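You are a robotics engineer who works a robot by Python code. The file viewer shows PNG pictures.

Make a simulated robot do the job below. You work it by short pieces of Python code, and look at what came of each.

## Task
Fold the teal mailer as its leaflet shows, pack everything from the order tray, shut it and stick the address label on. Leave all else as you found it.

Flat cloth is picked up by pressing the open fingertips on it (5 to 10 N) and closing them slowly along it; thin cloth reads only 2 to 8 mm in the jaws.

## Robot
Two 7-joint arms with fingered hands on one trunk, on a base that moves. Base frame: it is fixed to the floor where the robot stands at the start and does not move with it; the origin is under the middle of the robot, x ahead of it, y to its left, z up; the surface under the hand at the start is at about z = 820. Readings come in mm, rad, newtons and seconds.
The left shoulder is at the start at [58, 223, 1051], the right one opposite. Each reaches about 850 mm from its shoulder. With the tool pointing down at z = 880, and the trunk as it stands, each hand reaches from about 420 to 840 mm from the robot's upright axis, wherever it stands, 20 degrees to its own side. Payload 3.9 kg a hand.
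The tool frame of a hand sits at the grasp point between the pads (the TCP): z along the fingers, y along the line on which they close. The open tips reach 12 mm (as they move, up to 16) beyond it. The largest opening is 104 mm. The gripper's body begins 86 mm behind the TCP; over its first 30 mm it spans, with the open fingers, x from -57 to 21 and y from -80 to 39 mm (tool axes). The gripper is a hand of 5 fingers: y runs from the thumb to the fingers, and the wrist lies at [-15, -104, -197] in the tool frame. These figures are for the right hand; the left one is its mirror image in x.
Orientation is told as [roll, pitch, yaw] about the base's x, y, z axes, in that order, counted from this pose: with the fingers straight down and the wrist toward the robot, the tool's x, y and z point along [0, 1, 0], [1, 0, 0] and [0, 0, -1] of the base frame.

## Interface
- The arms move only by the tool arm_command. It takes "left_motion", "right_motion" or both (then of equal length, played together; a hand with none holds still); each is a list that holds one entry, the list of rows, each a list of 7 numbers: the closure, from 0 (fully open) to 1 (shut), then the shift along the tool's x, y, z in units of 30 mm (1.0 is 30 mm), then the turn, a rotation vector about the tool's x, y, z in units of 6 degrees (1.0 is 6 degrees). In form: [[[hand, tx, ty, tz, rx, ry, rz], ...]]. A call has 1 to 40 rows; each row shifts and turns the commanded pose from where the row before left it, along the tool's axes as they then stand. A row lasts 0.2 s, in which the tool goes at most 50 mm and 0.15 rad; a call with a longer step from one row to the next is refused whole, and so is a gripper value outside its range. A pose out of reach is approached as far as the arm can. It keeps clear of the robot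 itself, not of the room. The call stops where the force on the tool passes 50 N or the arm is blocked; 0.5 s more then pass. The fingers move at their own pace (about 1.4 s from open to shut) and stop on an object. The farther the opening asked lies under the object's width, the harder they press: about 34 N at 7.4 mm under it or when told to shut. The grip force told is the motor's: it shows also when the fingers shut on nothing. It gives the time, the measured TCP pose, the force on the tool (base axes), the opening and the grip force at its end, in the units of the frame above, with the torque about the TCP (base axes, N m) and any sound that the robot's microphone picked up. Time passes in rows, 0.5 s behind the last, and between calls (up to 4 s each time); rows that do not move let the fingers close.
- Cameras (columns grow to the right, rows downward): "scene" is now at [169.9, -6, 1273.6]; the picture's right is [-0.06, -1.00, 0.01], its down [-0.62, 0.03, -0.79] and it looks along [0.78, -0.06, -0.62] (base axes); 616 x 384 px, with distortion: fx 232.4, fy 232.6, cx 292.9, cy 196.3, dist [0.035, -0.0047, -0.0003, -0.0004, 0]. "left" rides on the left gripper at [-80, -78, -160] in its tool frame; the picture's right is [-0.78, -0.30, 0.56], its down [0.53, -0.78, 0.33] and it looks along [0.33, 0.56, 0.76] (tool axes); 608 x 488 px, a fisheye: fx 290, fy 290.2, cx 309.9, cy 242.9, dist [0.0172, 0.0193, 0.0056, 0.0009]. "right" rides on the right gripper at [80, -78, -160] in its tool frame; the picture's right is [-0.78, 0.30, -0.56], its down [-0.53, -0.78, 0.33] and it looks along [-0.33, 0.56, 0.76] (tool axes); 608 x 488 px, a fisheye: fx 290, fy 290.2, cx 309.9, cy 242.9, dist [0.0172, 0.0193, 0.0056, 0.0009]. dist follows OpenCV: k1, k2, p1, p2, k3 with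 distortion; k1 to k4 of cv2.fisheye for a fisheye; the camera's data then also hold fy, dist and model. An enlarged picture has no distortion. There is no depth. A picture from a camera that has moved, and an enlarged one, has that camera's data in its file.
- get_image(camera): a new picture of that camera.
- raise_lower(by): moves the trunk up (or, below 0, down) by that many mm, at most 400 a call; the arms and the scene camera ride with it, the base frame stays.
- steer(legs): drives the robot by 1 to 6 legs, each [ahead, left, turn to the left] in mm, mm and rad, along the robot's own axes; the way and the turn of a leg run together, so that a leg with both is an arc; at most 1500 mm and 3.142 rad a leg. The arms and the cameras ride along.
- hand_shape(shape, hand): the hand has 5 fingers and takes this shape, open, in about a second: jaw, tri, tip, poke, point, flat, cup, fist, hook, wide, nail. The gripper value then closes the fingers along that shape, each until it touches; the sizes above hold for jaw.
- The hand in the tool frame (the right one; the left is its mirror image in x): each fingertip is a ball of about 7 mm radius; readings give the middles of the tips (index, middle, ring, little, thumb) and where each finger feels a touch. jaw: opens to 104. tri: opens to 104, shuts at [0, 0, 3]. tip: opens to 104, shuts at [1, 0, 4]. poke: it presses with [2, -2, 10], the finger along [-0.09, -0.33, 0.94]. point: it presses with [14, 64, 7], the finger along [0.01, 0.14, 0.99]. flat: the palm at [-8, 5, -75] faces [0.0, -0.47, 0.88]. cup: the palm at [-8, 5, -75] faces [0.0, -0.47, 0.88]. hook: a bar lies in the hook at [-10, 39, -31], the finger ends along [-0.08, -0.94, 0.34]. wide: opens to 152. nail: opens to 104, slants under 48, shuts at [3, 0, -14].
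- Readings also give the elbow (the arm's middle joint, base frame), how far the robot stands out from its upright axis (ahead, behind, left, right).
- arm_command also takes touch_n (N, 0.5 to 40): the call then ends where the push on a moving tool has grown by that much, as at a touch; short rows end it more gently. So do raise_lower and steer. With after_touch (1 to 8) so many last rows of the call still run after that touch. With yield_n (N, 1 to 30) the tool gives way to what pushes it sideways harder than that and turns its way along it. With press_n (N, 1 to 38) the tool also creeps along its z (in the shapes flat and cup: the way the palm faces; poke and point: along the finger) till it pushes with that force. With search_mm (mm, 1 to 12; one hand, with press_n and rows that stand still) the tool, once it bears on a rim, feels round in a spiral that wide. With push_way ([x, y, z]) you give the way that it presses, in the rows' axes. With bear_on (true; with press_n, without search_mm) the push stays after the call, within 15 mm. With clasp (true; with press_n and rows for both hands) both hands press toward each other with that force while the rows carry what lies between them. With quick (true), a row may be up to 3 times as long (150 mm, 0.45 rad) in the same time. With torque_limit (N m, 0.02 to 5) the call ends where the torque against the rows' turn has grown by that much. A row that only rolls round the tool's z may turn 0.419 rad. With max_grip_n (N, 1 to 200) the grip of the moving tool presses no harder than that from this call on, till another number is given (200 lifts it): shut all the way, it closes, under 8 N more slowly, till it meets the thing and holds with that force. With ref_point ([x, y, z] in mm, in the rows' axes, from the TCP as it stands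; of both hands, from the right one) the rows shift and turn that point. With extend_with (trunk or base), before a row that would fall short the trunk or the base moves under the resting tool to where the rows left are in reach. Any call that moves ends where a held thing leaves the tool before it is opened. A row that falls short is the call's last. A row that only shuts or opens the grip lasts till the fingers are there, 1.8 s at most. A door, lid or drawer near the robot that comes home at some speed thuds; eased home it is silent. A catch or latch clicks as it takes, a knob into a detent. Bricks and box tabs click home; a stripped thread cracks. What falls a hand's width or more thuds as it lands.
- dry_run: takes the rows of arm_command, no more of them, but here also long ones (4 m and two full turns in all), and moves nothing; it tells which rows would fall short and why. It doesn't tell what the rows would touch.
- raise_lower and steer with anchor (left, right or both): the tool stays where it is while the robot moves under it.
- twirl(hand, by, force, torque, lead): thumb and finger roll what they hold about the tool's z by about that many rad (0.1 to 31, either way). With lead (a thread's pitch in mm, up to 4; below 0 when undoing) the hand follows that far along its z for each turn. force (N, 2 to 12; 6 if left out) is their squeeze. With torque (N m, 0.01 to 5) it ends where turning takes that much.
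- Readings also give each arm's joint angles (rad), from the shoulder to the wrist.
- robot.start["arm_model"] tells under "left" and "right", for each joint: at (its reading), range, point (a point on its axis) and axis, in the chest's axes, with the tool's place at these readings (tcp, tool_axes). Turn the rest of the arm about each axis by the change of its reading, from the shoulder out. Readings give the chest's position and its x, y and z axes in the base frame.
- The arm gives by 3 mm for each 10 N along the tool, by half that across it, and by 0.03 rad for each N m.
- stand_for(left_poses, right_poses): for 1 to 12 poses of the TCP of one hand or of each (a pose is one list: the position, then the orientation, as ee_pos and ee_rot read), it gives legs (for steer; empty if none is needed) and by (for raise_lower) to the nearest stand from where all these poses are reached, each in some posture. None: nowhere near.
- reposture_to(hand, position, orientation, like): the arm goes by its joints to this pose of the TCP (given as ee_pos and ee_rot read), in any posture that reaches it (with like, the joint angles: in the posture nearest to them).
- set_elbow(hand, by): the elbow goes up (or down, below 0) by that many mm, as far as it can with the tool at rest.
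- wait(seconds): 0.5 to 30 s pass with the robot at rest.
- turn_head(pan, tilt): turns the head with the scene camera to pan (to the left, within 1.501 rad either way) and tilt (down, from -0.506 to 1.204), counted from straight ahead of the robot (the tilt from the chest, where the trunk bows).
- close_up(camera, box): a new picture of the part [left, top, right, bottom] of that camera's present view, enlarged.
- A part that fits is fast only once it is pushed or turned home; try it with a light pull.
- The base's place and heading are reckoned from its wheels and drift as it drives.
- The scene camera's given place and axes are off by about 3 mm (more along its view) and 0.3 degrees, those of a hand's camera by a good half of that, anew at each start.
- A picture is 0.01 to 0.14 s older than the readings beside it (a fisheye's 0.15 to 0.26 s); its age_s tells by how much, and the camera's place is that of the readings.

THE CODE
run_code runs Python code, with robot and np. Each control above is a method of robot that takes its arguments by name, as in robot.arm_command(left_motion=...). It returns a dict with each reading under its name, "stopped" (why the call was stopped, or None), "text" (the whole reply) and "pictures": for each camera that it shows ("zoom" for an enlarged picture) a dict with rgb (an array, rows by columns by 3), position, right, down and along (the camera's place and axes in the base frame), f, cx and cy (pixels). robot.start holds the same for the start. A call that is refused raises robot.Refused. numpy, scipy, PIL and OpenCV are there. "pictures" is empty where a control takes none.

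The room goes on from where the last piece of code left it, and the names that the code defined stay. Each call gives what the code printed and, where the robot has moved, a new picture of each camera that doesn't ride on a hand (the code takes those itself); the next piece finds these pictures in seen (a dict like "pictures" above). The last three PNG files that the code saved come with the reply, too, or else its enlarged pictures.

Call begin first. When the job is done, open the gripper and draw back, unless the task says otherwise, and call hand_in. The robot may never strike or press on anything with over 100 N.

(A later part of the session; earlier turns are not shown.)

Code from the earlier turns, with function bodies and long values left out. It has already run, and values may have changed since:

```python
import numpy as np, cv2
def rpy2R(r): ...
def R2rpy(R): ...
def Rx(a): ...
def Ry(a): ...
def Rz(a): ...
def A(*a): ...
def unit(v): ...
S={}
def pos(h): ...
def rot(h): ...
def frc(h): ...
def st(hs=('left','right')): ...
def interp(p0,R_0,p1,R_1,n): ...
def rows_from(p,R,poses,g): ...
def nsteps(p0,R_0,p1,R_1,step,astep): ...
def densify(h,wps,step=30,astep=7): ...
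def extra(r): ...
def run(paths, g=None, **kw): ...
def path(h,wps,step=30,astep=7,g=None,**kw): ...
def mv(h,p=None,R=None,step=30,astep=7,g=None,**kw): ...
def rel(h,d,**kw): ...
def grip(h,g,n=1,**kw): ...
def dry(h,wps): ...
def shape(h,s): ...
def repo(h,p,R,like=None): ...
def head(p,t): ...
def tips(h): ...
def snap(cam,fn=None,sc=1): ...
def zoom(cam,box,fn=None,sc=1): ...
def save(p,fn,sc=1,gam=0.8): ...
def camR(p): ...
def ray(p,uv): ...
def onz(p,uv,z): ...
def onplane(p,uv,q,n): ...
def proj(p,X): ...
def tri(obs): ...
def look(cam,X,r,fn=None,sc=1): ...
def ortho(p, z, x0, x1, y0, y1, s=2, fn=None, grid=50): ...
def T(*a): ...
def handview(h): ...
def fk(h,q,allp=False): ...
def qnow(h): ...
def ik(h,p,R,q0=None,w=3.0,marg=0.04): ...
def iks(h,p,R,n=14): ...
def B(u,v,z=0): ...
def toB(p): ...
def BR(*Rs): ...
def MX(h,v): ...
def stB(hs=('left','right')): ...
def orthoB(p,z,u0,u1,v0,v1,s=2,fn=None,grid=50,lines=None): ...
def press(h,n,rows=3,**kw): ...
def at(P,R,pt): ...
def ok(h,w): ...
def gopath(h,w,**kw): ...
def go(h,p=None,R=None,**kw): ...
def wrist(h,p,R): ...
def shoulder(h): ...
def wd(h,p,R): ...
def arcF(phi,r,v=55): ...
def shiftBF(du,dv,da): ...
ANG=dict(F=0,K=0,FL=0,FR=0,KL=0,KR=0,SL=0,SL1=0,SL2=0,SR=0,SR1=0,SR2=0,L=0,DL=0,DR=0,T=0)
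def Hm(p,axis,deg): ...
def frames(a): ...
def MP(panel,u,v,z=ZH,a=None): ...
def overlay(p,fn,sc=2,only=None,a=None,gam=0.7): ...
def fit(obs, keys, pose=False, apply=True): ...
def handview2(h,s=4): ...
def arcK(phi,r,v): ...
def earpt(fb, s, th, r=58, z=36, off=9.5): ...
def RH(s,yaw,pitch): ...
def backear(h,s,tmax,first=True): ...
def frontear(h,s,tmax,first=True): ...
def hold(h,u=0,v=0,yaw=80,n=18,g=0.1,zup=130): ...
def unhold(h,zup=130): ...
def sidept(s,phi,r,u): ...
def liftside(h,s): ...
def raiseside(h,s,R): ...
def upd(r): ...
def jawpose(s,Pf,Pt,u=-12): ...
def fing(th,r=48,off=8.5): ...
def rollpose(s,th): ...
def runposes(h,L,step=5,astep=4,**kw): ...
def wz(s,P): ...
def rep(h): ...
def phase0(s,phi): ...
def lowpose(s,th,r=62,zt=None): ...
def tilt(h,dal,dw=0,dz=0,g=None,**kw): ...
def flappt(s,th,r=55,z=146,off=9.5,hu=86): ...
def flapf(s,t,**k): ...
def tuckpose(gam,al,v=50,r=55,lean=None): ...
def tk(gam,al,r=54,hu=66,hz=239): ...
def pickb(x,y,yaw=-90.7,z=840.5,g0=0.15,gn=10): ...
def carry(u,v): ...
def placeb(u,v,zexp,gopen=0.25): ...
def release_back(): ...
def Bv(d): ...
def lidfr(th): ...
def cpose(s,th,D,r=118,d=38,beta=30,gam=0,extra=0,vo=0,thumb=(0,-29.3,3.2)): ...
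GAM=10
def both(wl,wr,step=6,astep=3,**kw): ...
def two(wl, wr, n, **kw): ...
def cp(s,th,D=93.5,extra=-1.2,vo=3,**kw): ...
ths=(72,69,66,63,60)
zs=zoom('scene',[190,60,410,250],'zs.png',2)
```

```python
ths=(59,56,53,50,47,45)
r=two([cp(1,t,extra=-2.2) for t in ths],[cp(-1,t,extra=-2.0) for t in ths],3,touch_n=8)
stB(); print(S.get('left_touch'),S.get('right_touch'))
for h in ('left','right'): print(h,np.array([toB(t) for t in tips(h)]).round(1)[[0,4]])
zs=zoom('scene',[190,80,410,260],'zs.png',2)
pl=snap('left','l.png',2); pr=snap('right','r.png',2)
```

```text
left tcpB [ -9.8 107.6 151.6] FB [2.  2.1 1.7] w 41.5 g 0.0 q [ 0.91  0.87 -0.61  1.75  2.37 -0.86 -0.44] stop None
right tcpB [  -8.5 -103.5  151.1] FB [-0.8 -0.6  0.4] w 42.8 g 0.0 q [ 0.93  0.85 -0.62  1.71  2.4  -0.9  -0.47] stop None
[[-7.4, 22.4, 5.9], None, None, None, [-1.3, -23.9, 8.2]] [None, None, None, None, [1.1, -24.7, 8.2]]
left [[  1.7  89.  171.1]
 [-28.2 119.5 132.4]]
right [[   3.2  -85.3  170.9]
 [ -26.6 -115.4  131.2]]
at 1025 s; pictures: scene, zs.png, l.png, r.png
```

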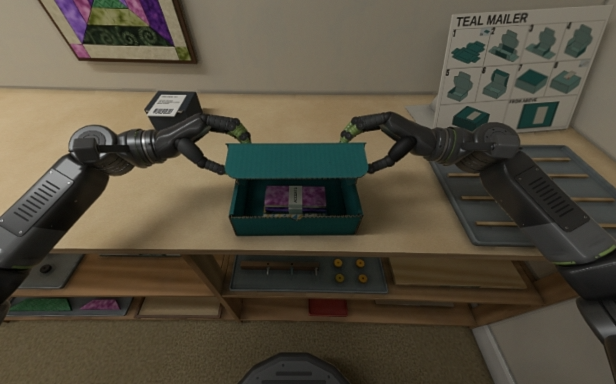

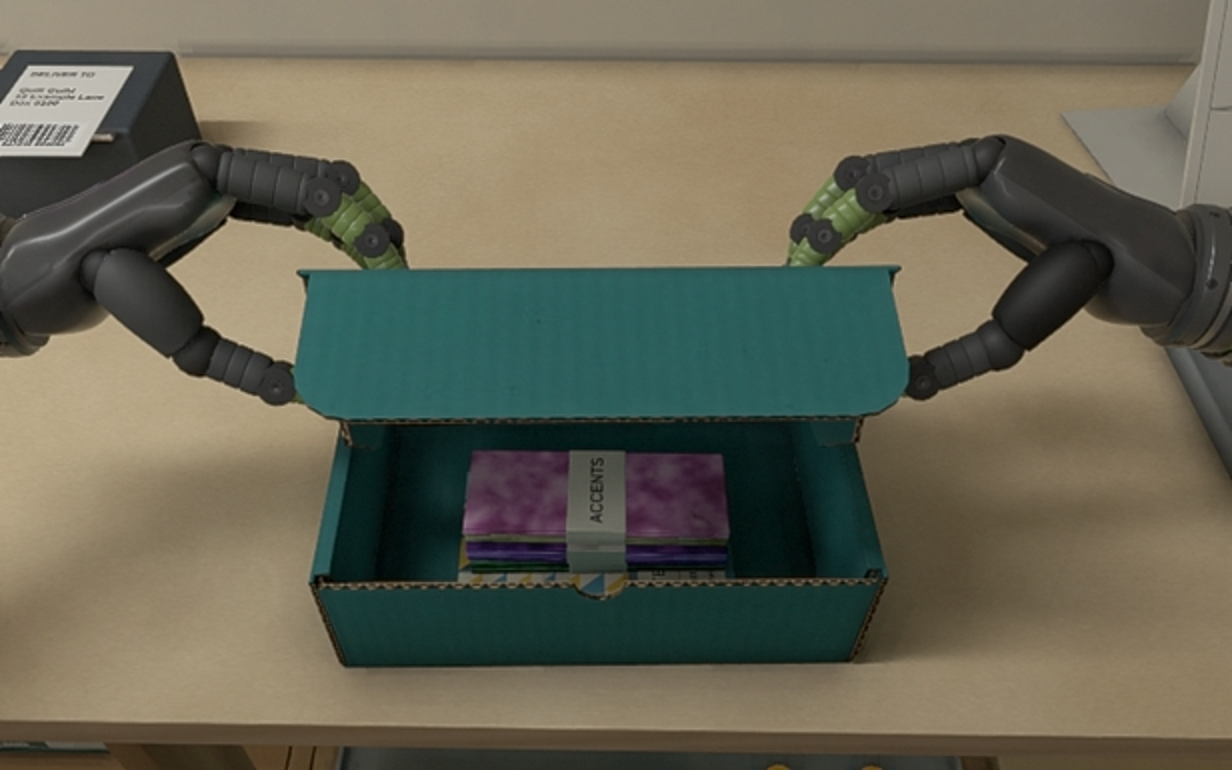

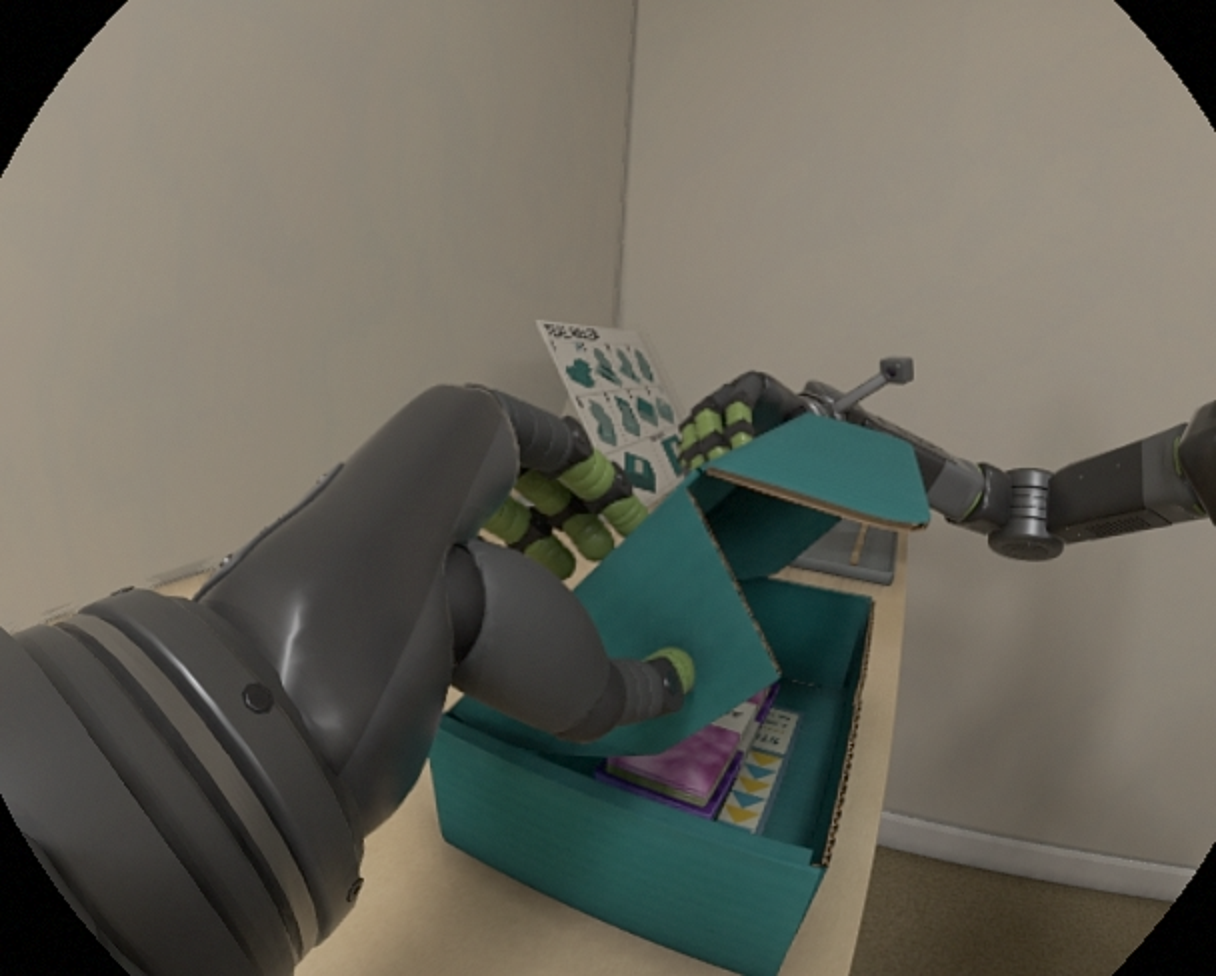

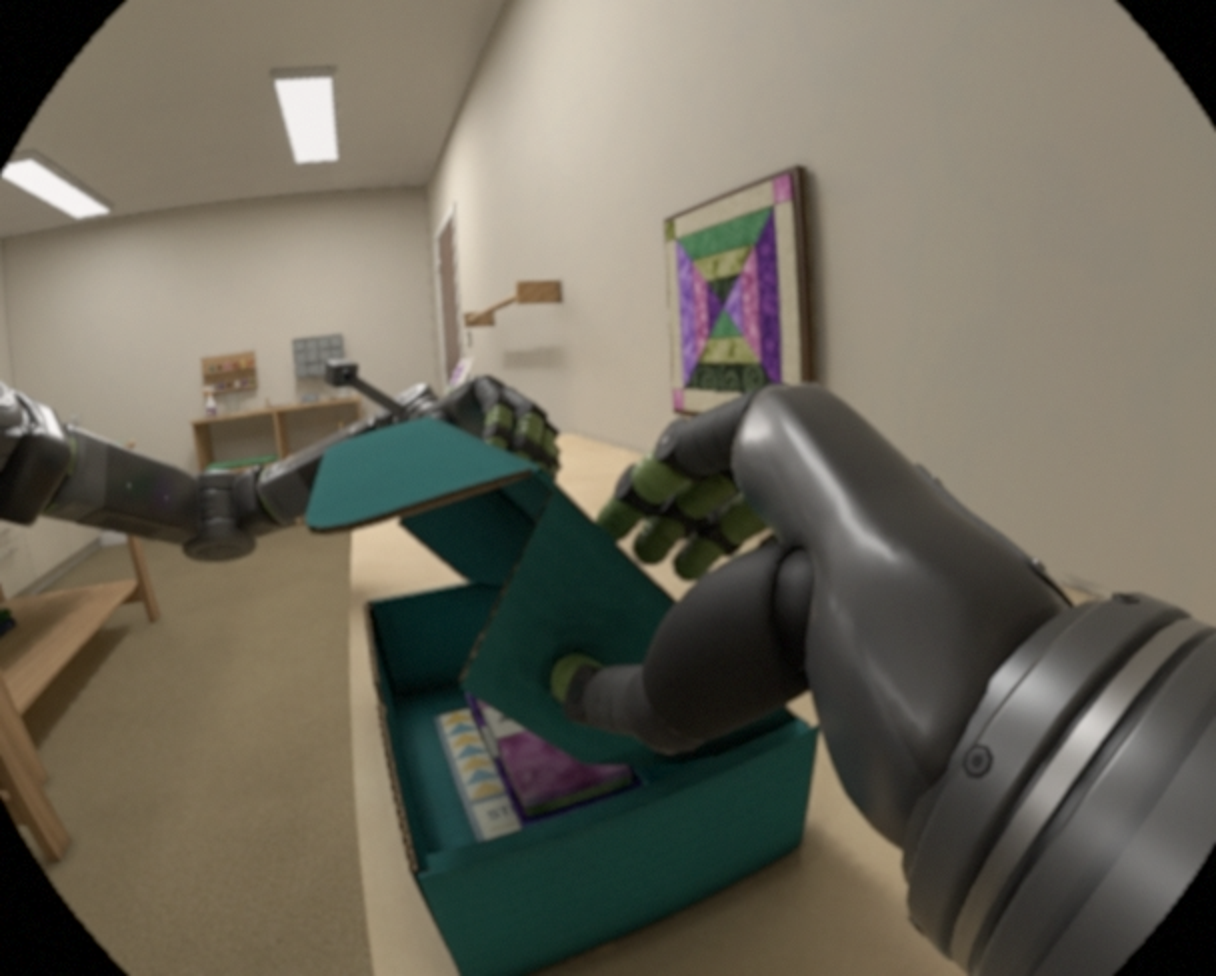

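```python
ths=(42,39,36,33,30,27)
r=two([cp(1,t,extra=-0.8) for t in ths],[cp(-1,t,extra=-1.0) for t in ths],3,touch_n=8)
stB(); print(S.get('left_touch'),S.get('right_touch'),S['left_elbow'],S['right_elbow'])
for h in ('left','right'): print(h,np.array([toB(t) for t in tips(h)]).round(1)[[0,4]])
zs=zoom('scene',[190,100,410,260],'zs.png',2)
pl=snap('left','l.png',2); pr=snap('right','r.png',2)
```

```text
left tcpB [-27.8 110.5 120.9] FB [-0.3  1.9  1.9] w 39.8 g 1.1 q [ 0.72  0.84 -0.48  1.82  2.37 -0.87 -0.82] stop None
right tcpB [ -27.4 -102.   121.4] FB [-1.2 -2.   1.5] w 42.1 g 0.2 q [ 0.74  0.83 -0.5   1.78  2.39 -0.9  -0.84] stop None
[[-6.7, 23.1, 6.8], None, None, None, [-0.7, -23.1, 7.5]] [[7.0, 22.8, 6.4], None, None, None, [1.4, -24.0, 7.6]] [263.5, 299.7, 874.2] [274.4, -621.4, 875.8]
left [[-22.8  92.  143.1]
 [-39.6 121.6  98.9]]
right [[ -22.3  -83.8  143.8]
 [ -39.1 -113.3   98.2]]
at 1029 s; pictures: scene, zs.png, l.png, r.png
```

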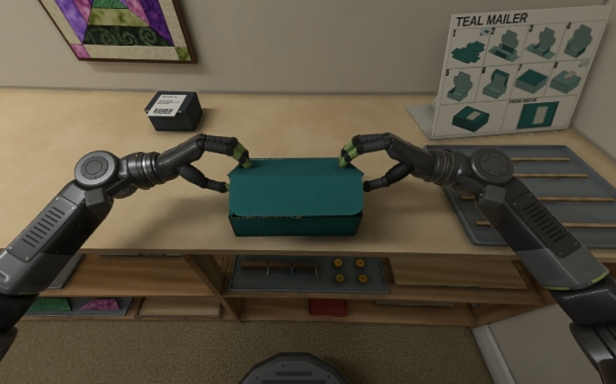

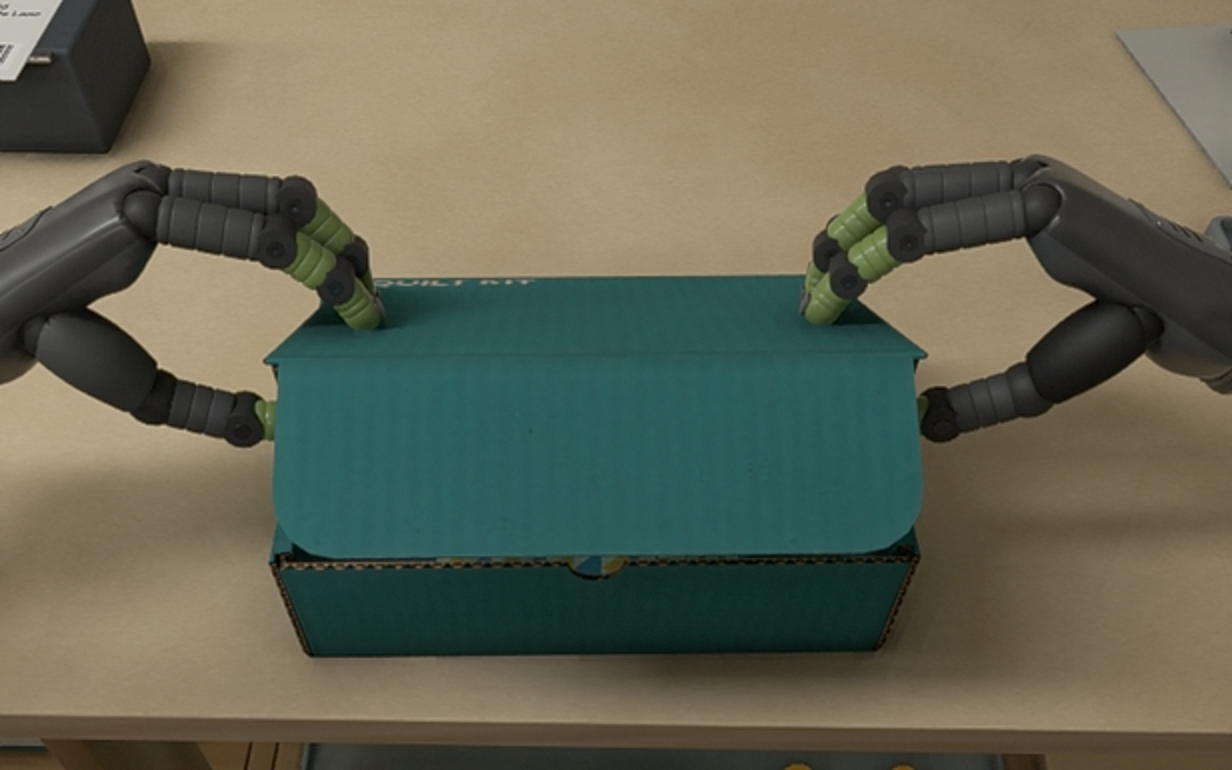

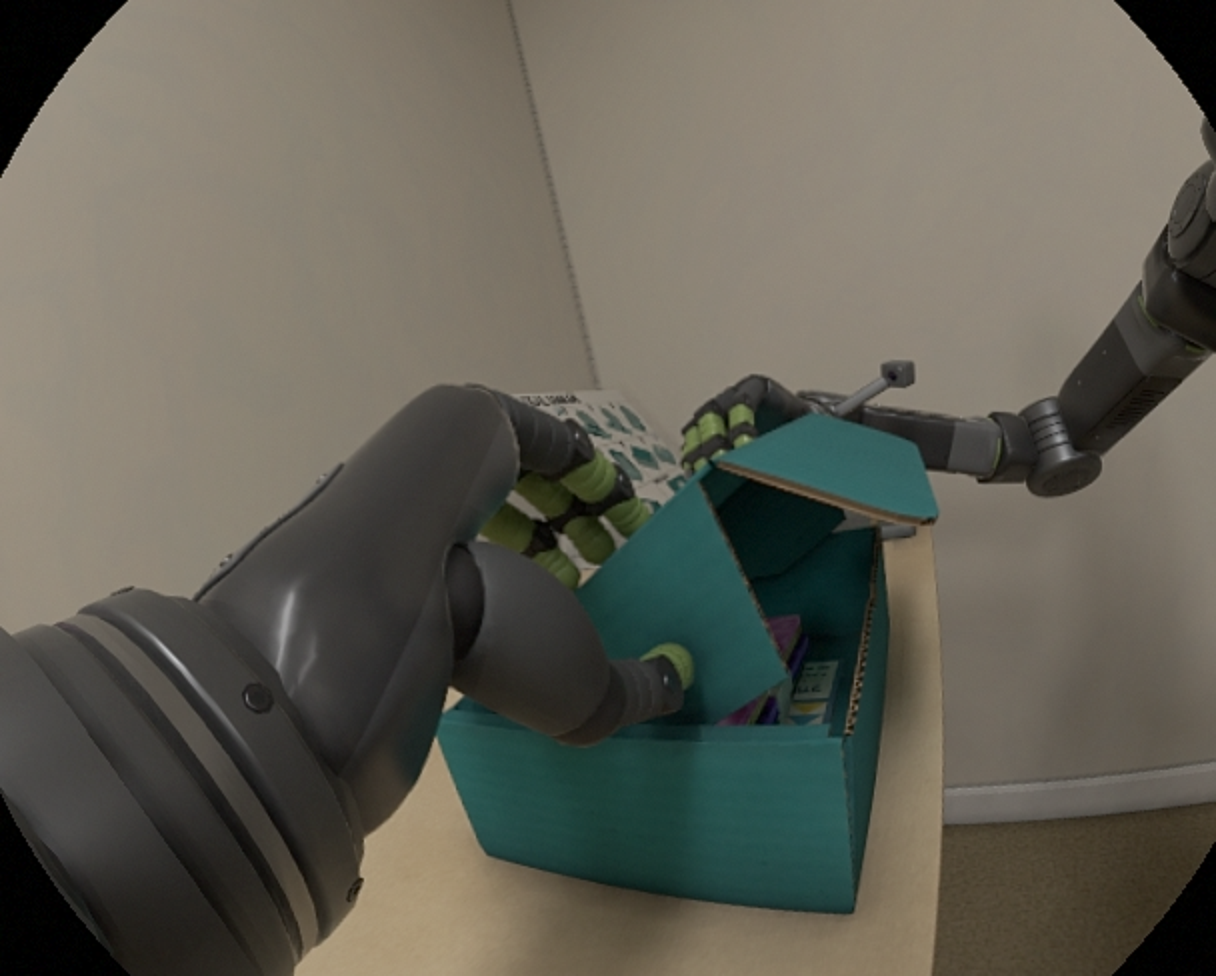

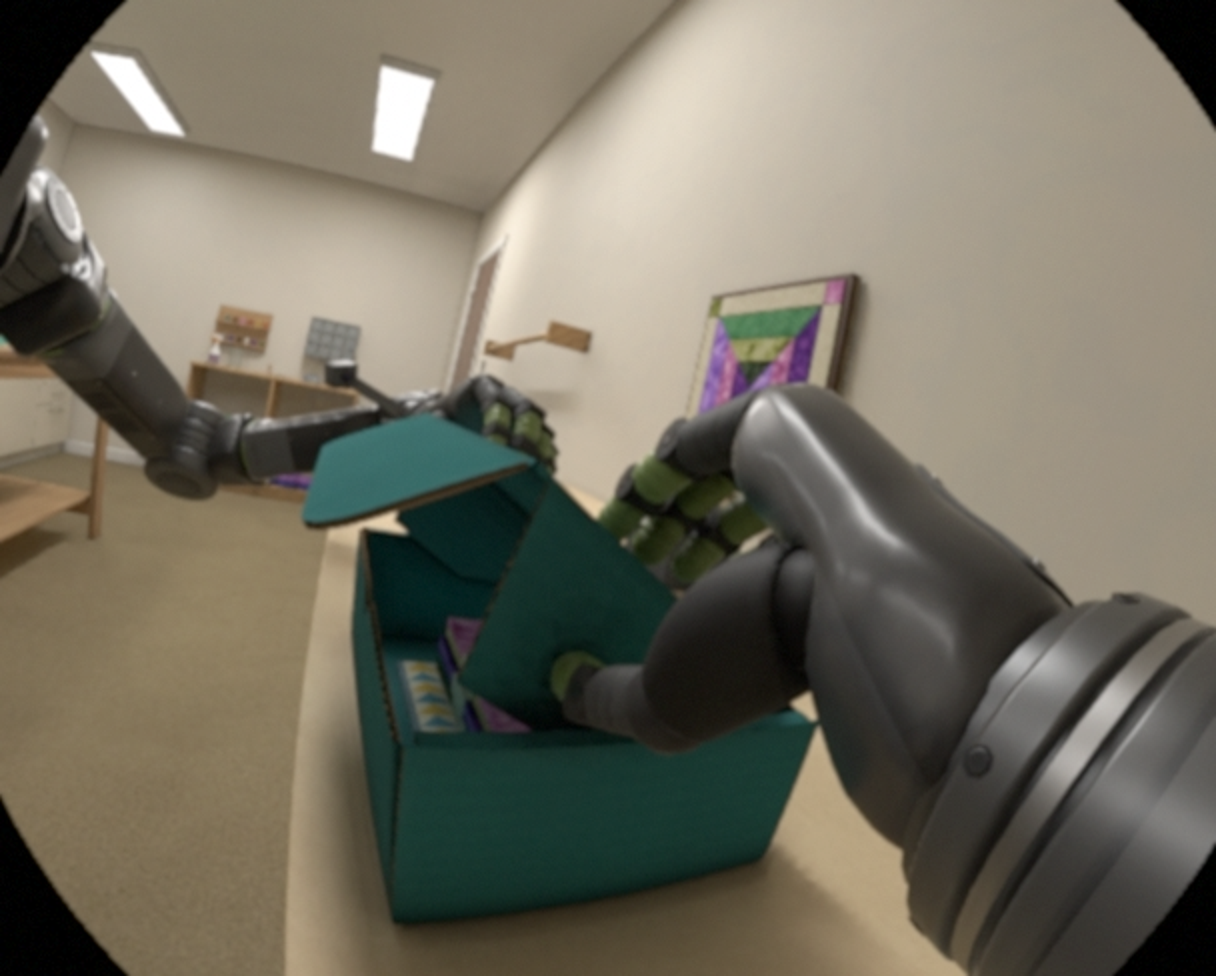

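```python
r=two([cp(1,27,extra=10)],[cp(-1,27,extra=10)],5)
print(S.get('left_touch'),S.get('right_touch'))
for t in (31,35,39,43):
    r=two([cp(1,t,extra=10)],[cp(-1,t,extra=10)],4)
    print(t,S.get('left_touch'),S.get('right_touch'))
    if not any(S.get('left_touch') or []) and not any(S.get('right_touch') or []): break
zs=zoom('scene',[190,100,410,260],'zs.png',2)
pl=snap('left','l.png',2); pr=snap('right','r.png',2)
```

```text
None [[6.8, 23.0, 7.4], None, None, None, None]
31 None None
at 1031 s; pictures: scene, zs.png, l.png, r.png
```

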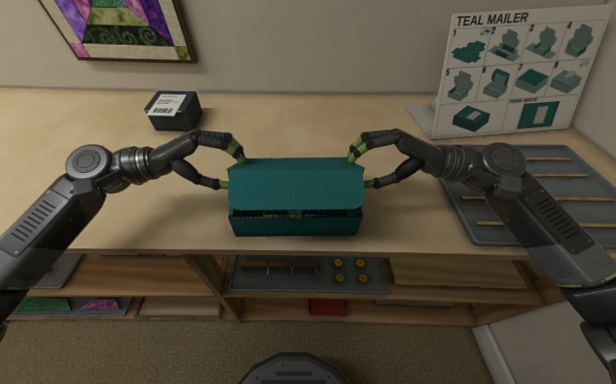

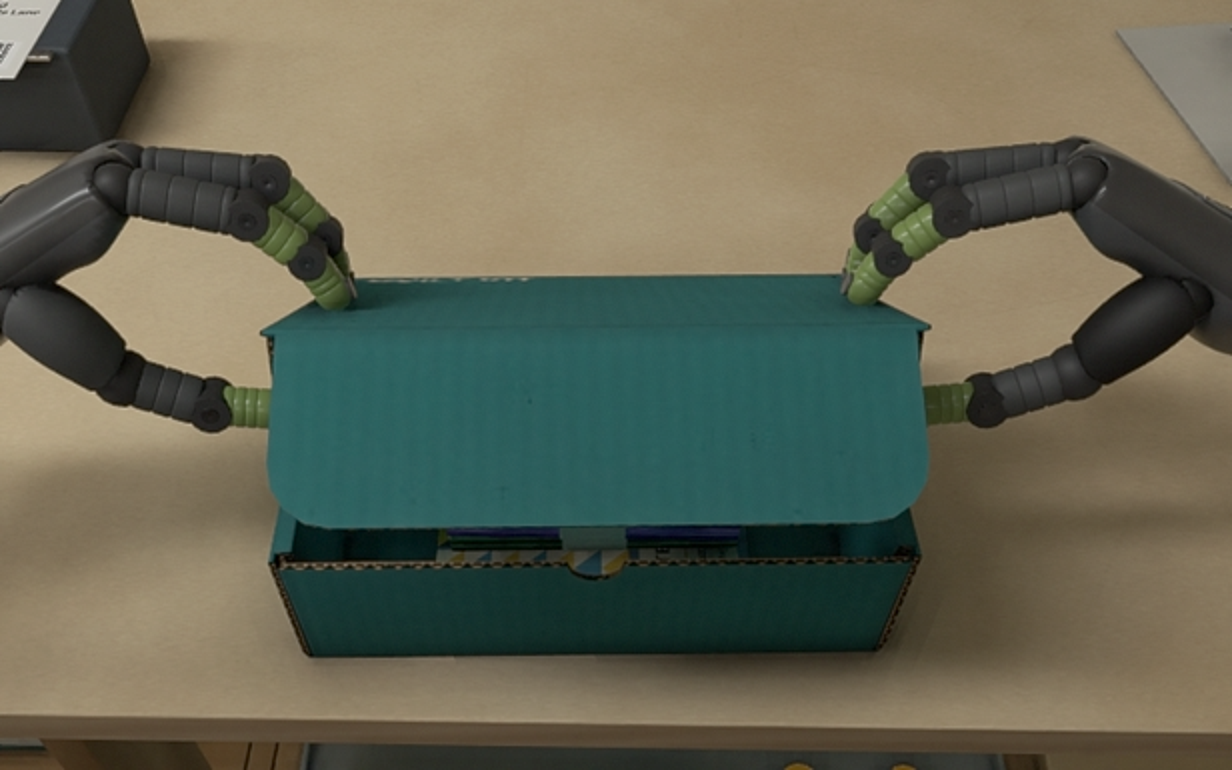

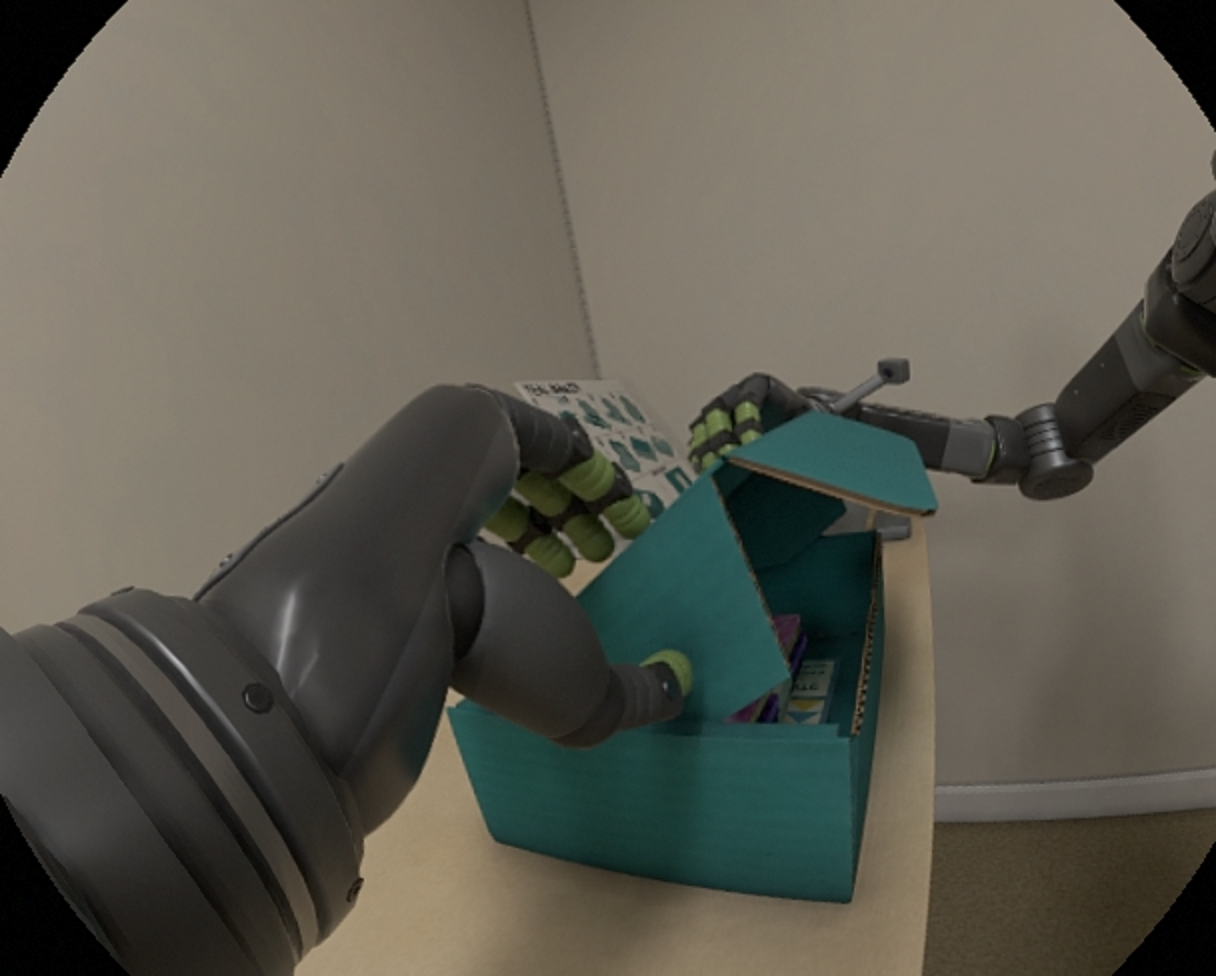

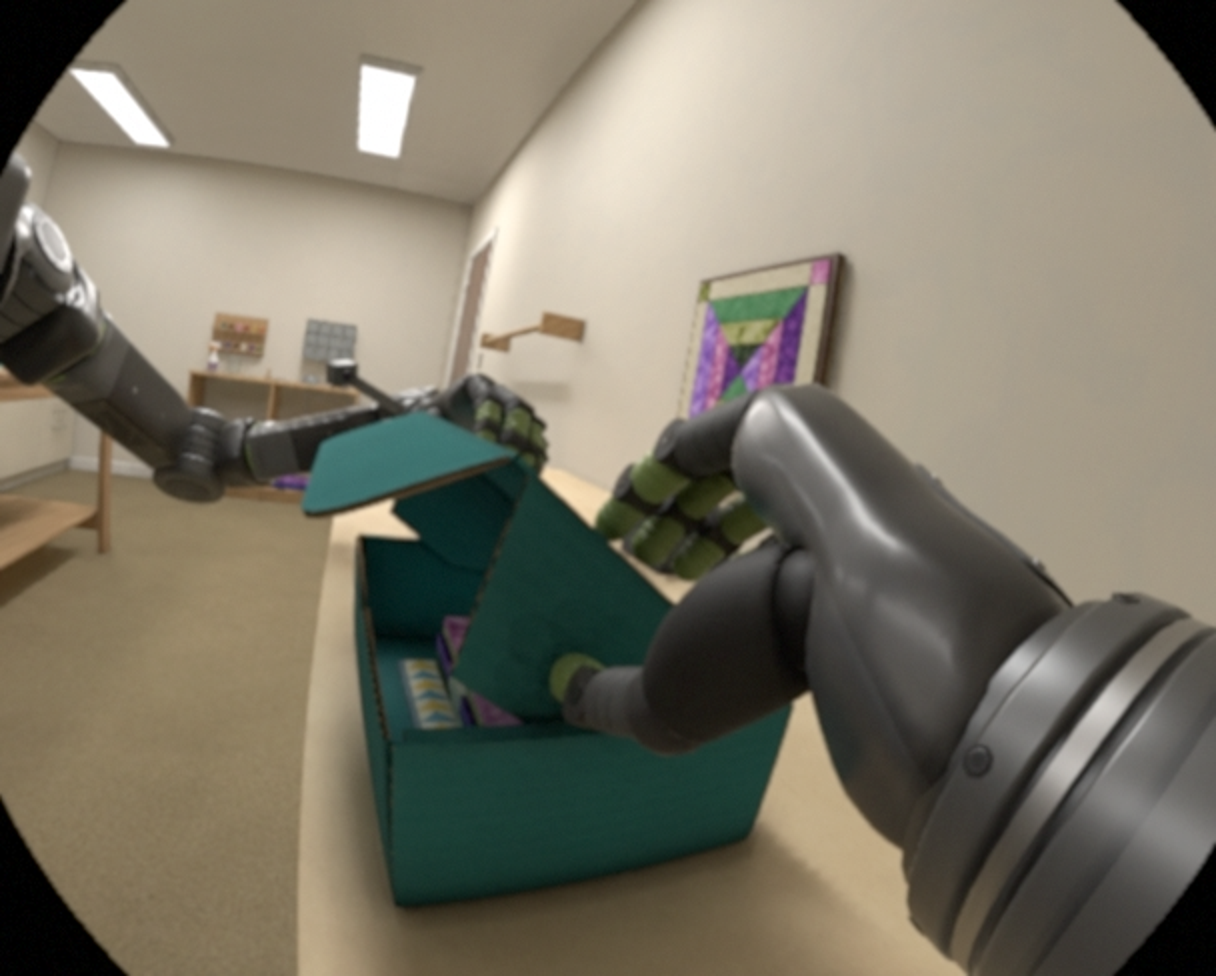

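```python
r=two([cp(1,39,extra=12)],[cp(-1,39,extra=12)],8)
print(S.get('left_touch'),S.get('right_touch'))
upd(robot.wait(seconds=2))
zs=zoom('scene',[190,100,410,260],'zs.png',2)
pl=snap('left','l.png',2); pr=snap('right','r.png',2)
```

```text
None None
at 1035 s; pictures: scene, zs.png, l.png, r.png
```

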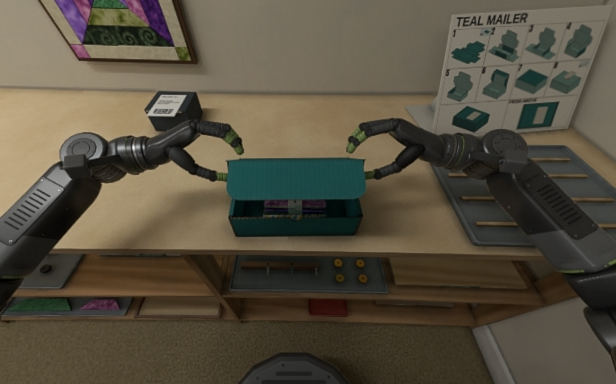

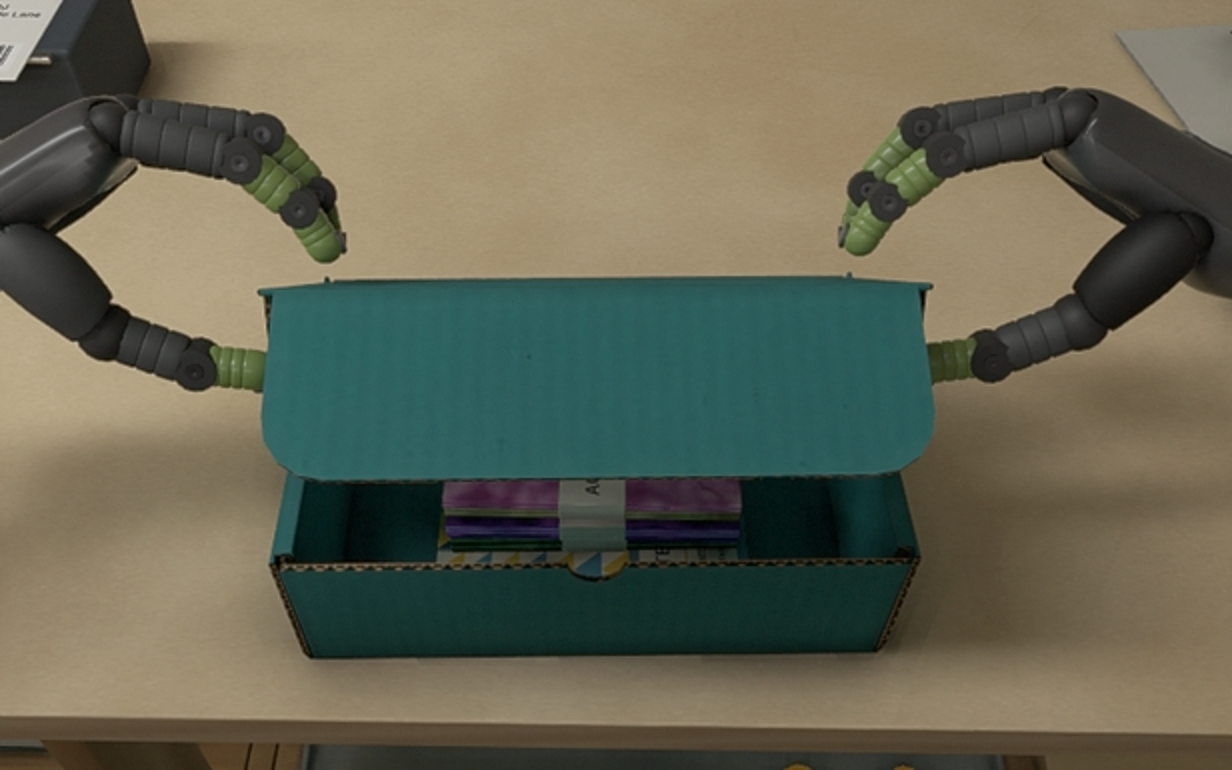

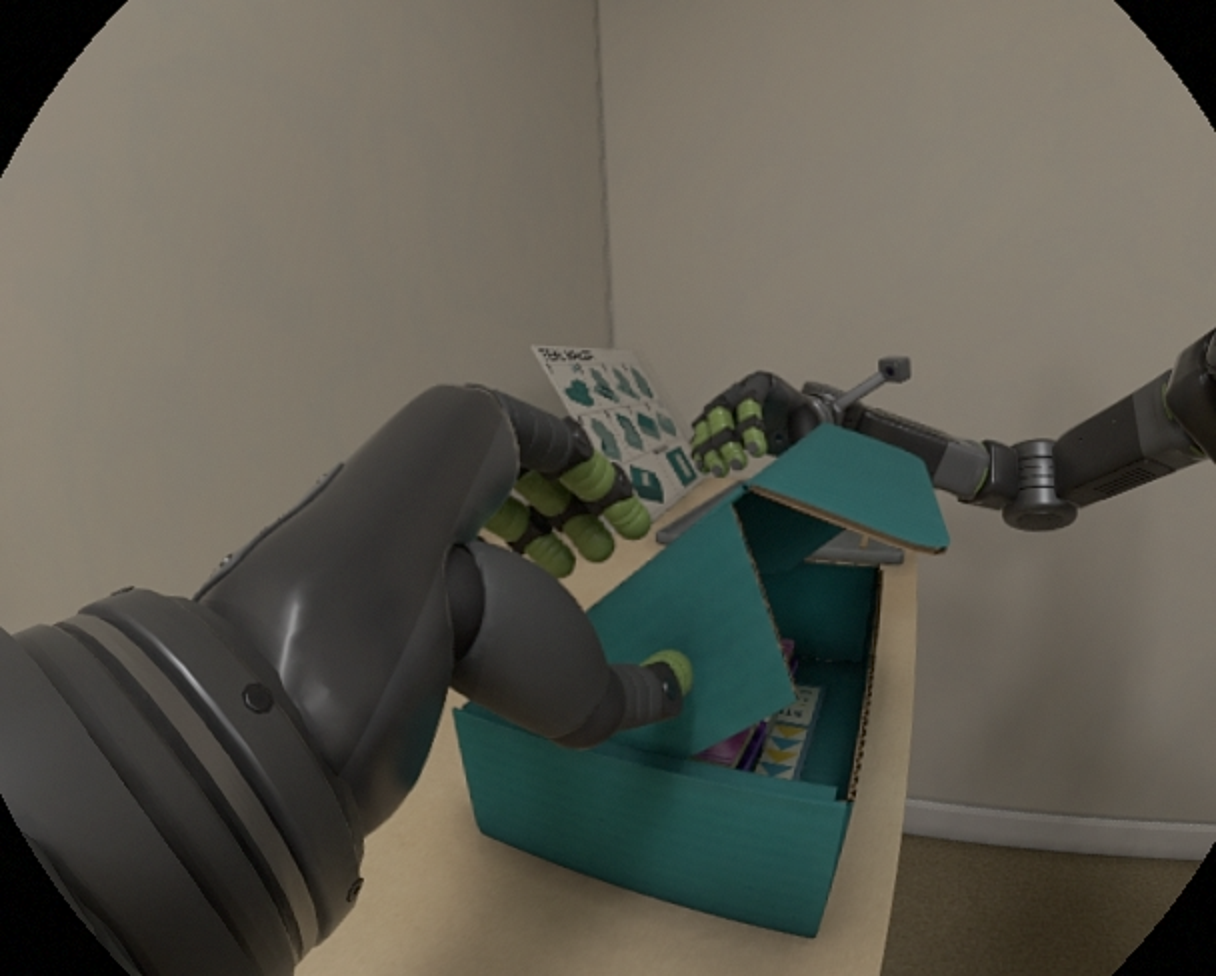

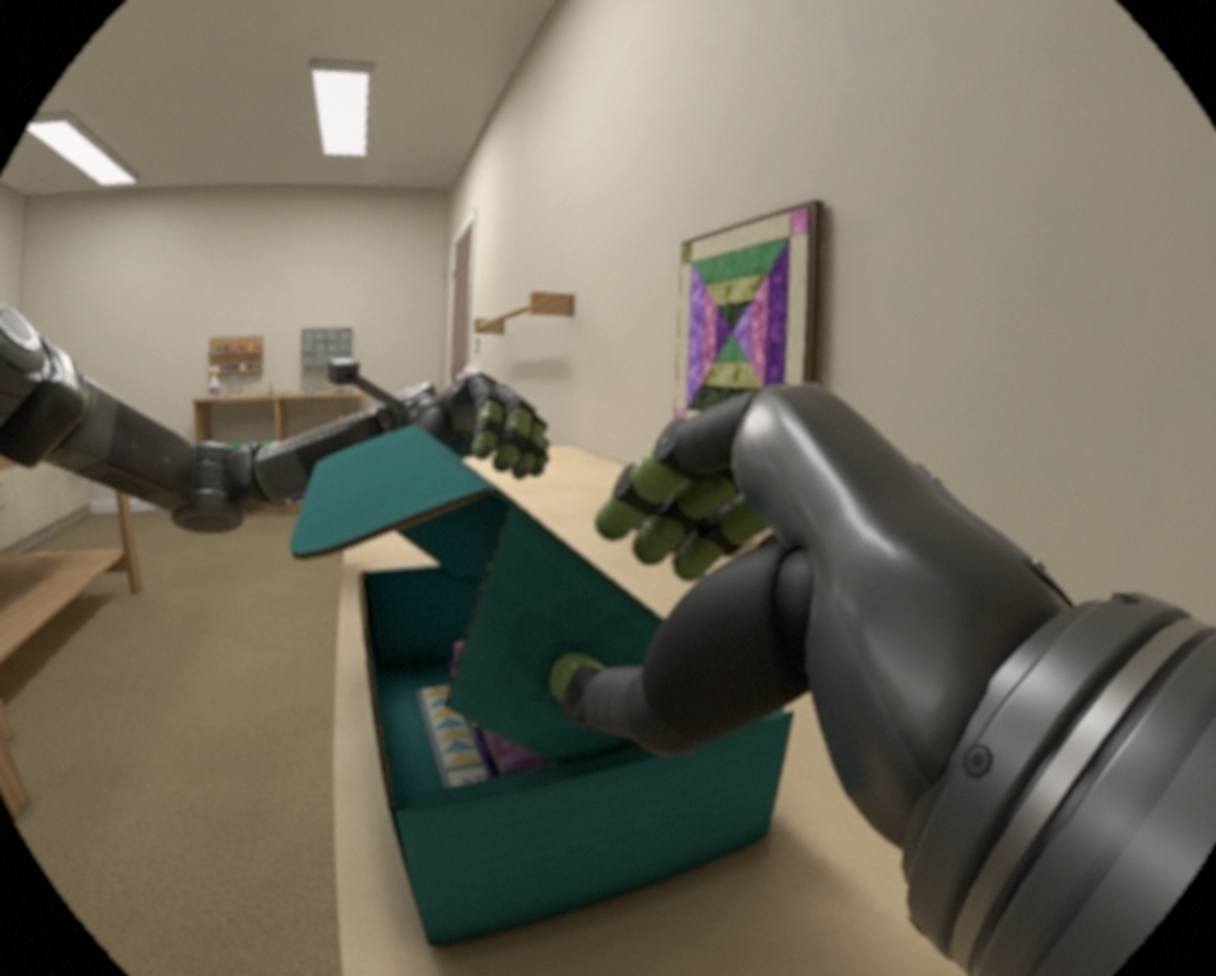

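```python
def pv(pic,uv,v): return toB(onplane(pic,np.array(uv)/2,B(0,v,0),Bv([0,1,0]))).round(1)
print('L lid corner',pv(pl,(745,486),118),'tuck tip',pv(pl,(945,548),103),'F top',pv(pl,(852,800),127),'back top',pv(pl,(455,710),130),'botF',pv(pl,(815,937),131),'botK',pv(pl,(482,832),131))
print('R lid corner',pv(pr,(490,490),-112),'tuck tip',pv(pr,(295,553),-97),'F top',pv(pr,(395,808),-121),'back top',pv(pr,(792,713),-124),'botF',pv(pr,(433,943),-125),'botK',pv(pr,(767,835),-125))
print(toB(T(pl,(745,486),2,pr,(415,427),2)),toB(T(pl,(830,425),2,pr,(490,490),2)))
print(toB(T(pl,(852,800),2,pr,(363,573),2)),toB(T(pl,(880,567),2,pr,(395,808),2)))
fit([(zs,2,'F',(-158,123.5),(274,568)),(zs,2,'F',(-158,-123.5),(915,562)),(zs,2,'F',(-82.5,126.5),(308,656)),(zs,2,'F',(-82.5,-126.5),(880,650)),
     (zs,2,'L',(320,115),(261,293)),(zs,2,'L',(320,-115),(930,287))],['L'],pose=True,apply=False)
```

```text
L lid corner [-52.2 118.  179.1] tuck tip [-114.9  103.   159.4] F top [-95.7 127.   76.2] back top [ 70.8 130.   74.9] botF [-93.3 131.    3. ] botK [ 68.5 131.    1.9]
R lid corner [ -53.3 -112.   179. ] tuck tip [-114.5  -97.   159.2] F top [ -93.6 -121.    73.8] back top [  74.2 -124.    73.5] botF [ -90.9 -125.    -0.1] botK [  73.6 -125.    -1.1]
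[517.7 -51.  997.8] [0.5, 0.5]
[ 520.1 -275.6  998. ] [1.0, 1.0]
[-51.48 113.88 177.84] [ -53.59 -110.73  178.03]
[475.  -41.  894.3] [1.7, 1.7]
[ 480.7 -288.9  895.8] [0.4, 0.4]
[-94.   124.76  74.28] [ -93.26 -123.19   75.77]
{'L': 51.7, 'du': -7.1, 'dv': -0.0, 'da': -0.0} res [ 5. -1. -4. -1.  1.  3. -1.  3.  1. -0. -1.  0.]
at 1035 s; pictures: none, as the robot has not moved
```

```python
r=two([cp(1,41,extra=80)],[cp(-1,41,extra=80)],6)
shiftBF(-9,0,0)
HU,HZ=82.0,77.0
def tuckpose(th,T,t=38,v=3,gap=2,dist=57.6,off=0,thumb=(0,-29.3,3.2),pitch=None):
    a=np.radians(th); b=np.radians(th-T)
    er=np.array([-np.cos(a),np.sin(a)]); nl=np.array([np.sin(a),np.cos(a)])
    et=np.array([-np.cos(b),np.sin(b)]); nt=np.array([np.sin(b),np.cos(b)])
    Hh=np.array([HU,HZ]); K=Hh+161.5*er
    C=K+t*et+(8.5+off)*nt
    if pitch is None:
        hgt=8.5+gap-(C-Hh)@nl   # needed rise along lid normal
        pitch=np.degrees(np.arcsin(hgt/dist))-th
    R=BR(Ry(-pitch))
    return at(B(C[0],v,C[1]),R,thumb),pitch,C
seq=[(39,56),(38,66),(37,78),(36,90),(35,100),(33,105),(28,105),(23,105),(18,103)]
for th,T_ in seq:
    (P,R),pt,C=tuckpose(th,T_); print(th,T_,round(pt,1),C.round(1),wd('right',P,R))
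wr=[(B(-60,-230,230),BR(Rz(45),Ry(-20))),(B(-60,-100,250),BR(Rz(15),Ry(-5))),tuckpose(39,56,off=35,pitch=5)[0]]+[tuckpose(*x)[0] for x in seq]
print(dry('right',wr))
RL=RH(1,93,0)
wl=[(B(20,230,200),RH(1,90,-25)),(B(115,120,190),RH(1,90,-5)),(B(112,28,130),RL),(B(108,28,70),RL)]
print(dry('left',wl)); print([wd('left',*x) for x in wl])
```

```text
BF {'c': array([ 562.5, -164. ,  820. ]), 'a': np.float64(1.1526434485288521)}
39 56 1.3 [-82.3 175.7] 367
38 66 8.5 [-82.8 166.1] 341
37 78 15.8 [-81.2 155.7] 317
36 90 21.4 [-77.9 146.2] 303
35 100 24.0 [-74.1 138.8] 297
33 105 26.1 [-73.3 131.4] 292
28 105 31.1 [-77.4 117.7] 278
23 105 36.1 [-80.4 103.7] 269
18 103 41.1 [-83.4  89.8] 264
every row is in reach
right fingertips at the last pose, as now bent (base frame): [[522.0, -156.0, 947.0], [522.0, -173.0, 947.0], [522.0, -189.0, 950.0], [515.0, -204.0, 961.0], [478.0, -162.0, 910.0]]
every row is in reach
left fingertips at the last pose, as now bent (base frame): [[662.0, -162.0, 883.0], [679.0, -162.0, 883.0], [695.0, -164.0, 886.0], [711.0, -166.0, 899.0], [670.0, -105.0, 884.0]]
[506, 577, 578, 568]
at 1037 s; pictures: scene
```

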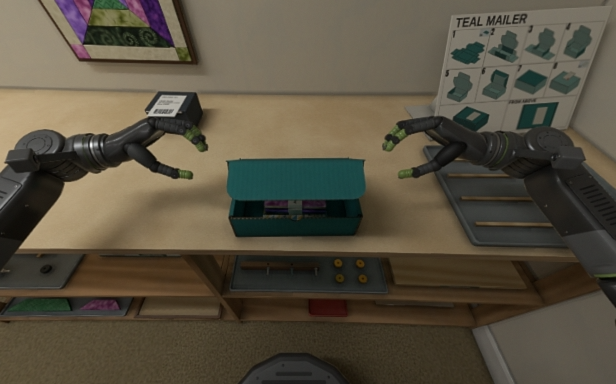

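```python
RL=RH(1,87,0)
gopath('left',[(B(20,235,200),RH(1,90,-25)),(B(115,130,190),RH(1,88,-5))],step=25,astep=6)
grip('left',0.0,5)
gopath('left',[(B(110,30,130),RL),(B(105,30,72),RL)],step=15)
r=go('left',B(94.5,30,70),RL,step=2,touch_n=2.5)
print(np.array([toB(t) for t in tips('left')]).round(1), S.get('left_touch'))
gopath('right',wr[:3],step=25,astep=6)
stB()
pl=snap('left','l.png',2); pr=snap('right','r.png',2)
ANG.update(L=52,T=56,DL=89,DR=89); overlay(pr,'r.png',sc=2); overlay(pl,'l.png',sc=2)
```

```text
[[ 90.1 -26.8  67.2]
 [107.6 -26.7  66.1]
 [123.6 -26.6  70. ]
 [139.4 -22.5  88.9]
 [ 89.5  91.7  67.4]] None
left tcpB [93.7 33.1 70.6] FB [ 0.4 -0.  -0.6] w 99.1 g 0.1 q [ 1.51  0.35 -1.04  1.23  1.63 -1.42 -0.7 ] stop None
right tcpB [-63.7   3.5 216.5] FB [ 0.1 -0.9  0.3] w 42.6 g 0.1 q [ 2.17  0.35 -1.39  2.05  1.36 -1.75  1.64] stop None
at 1055 s; pictures: scene, r.png, l.png
```

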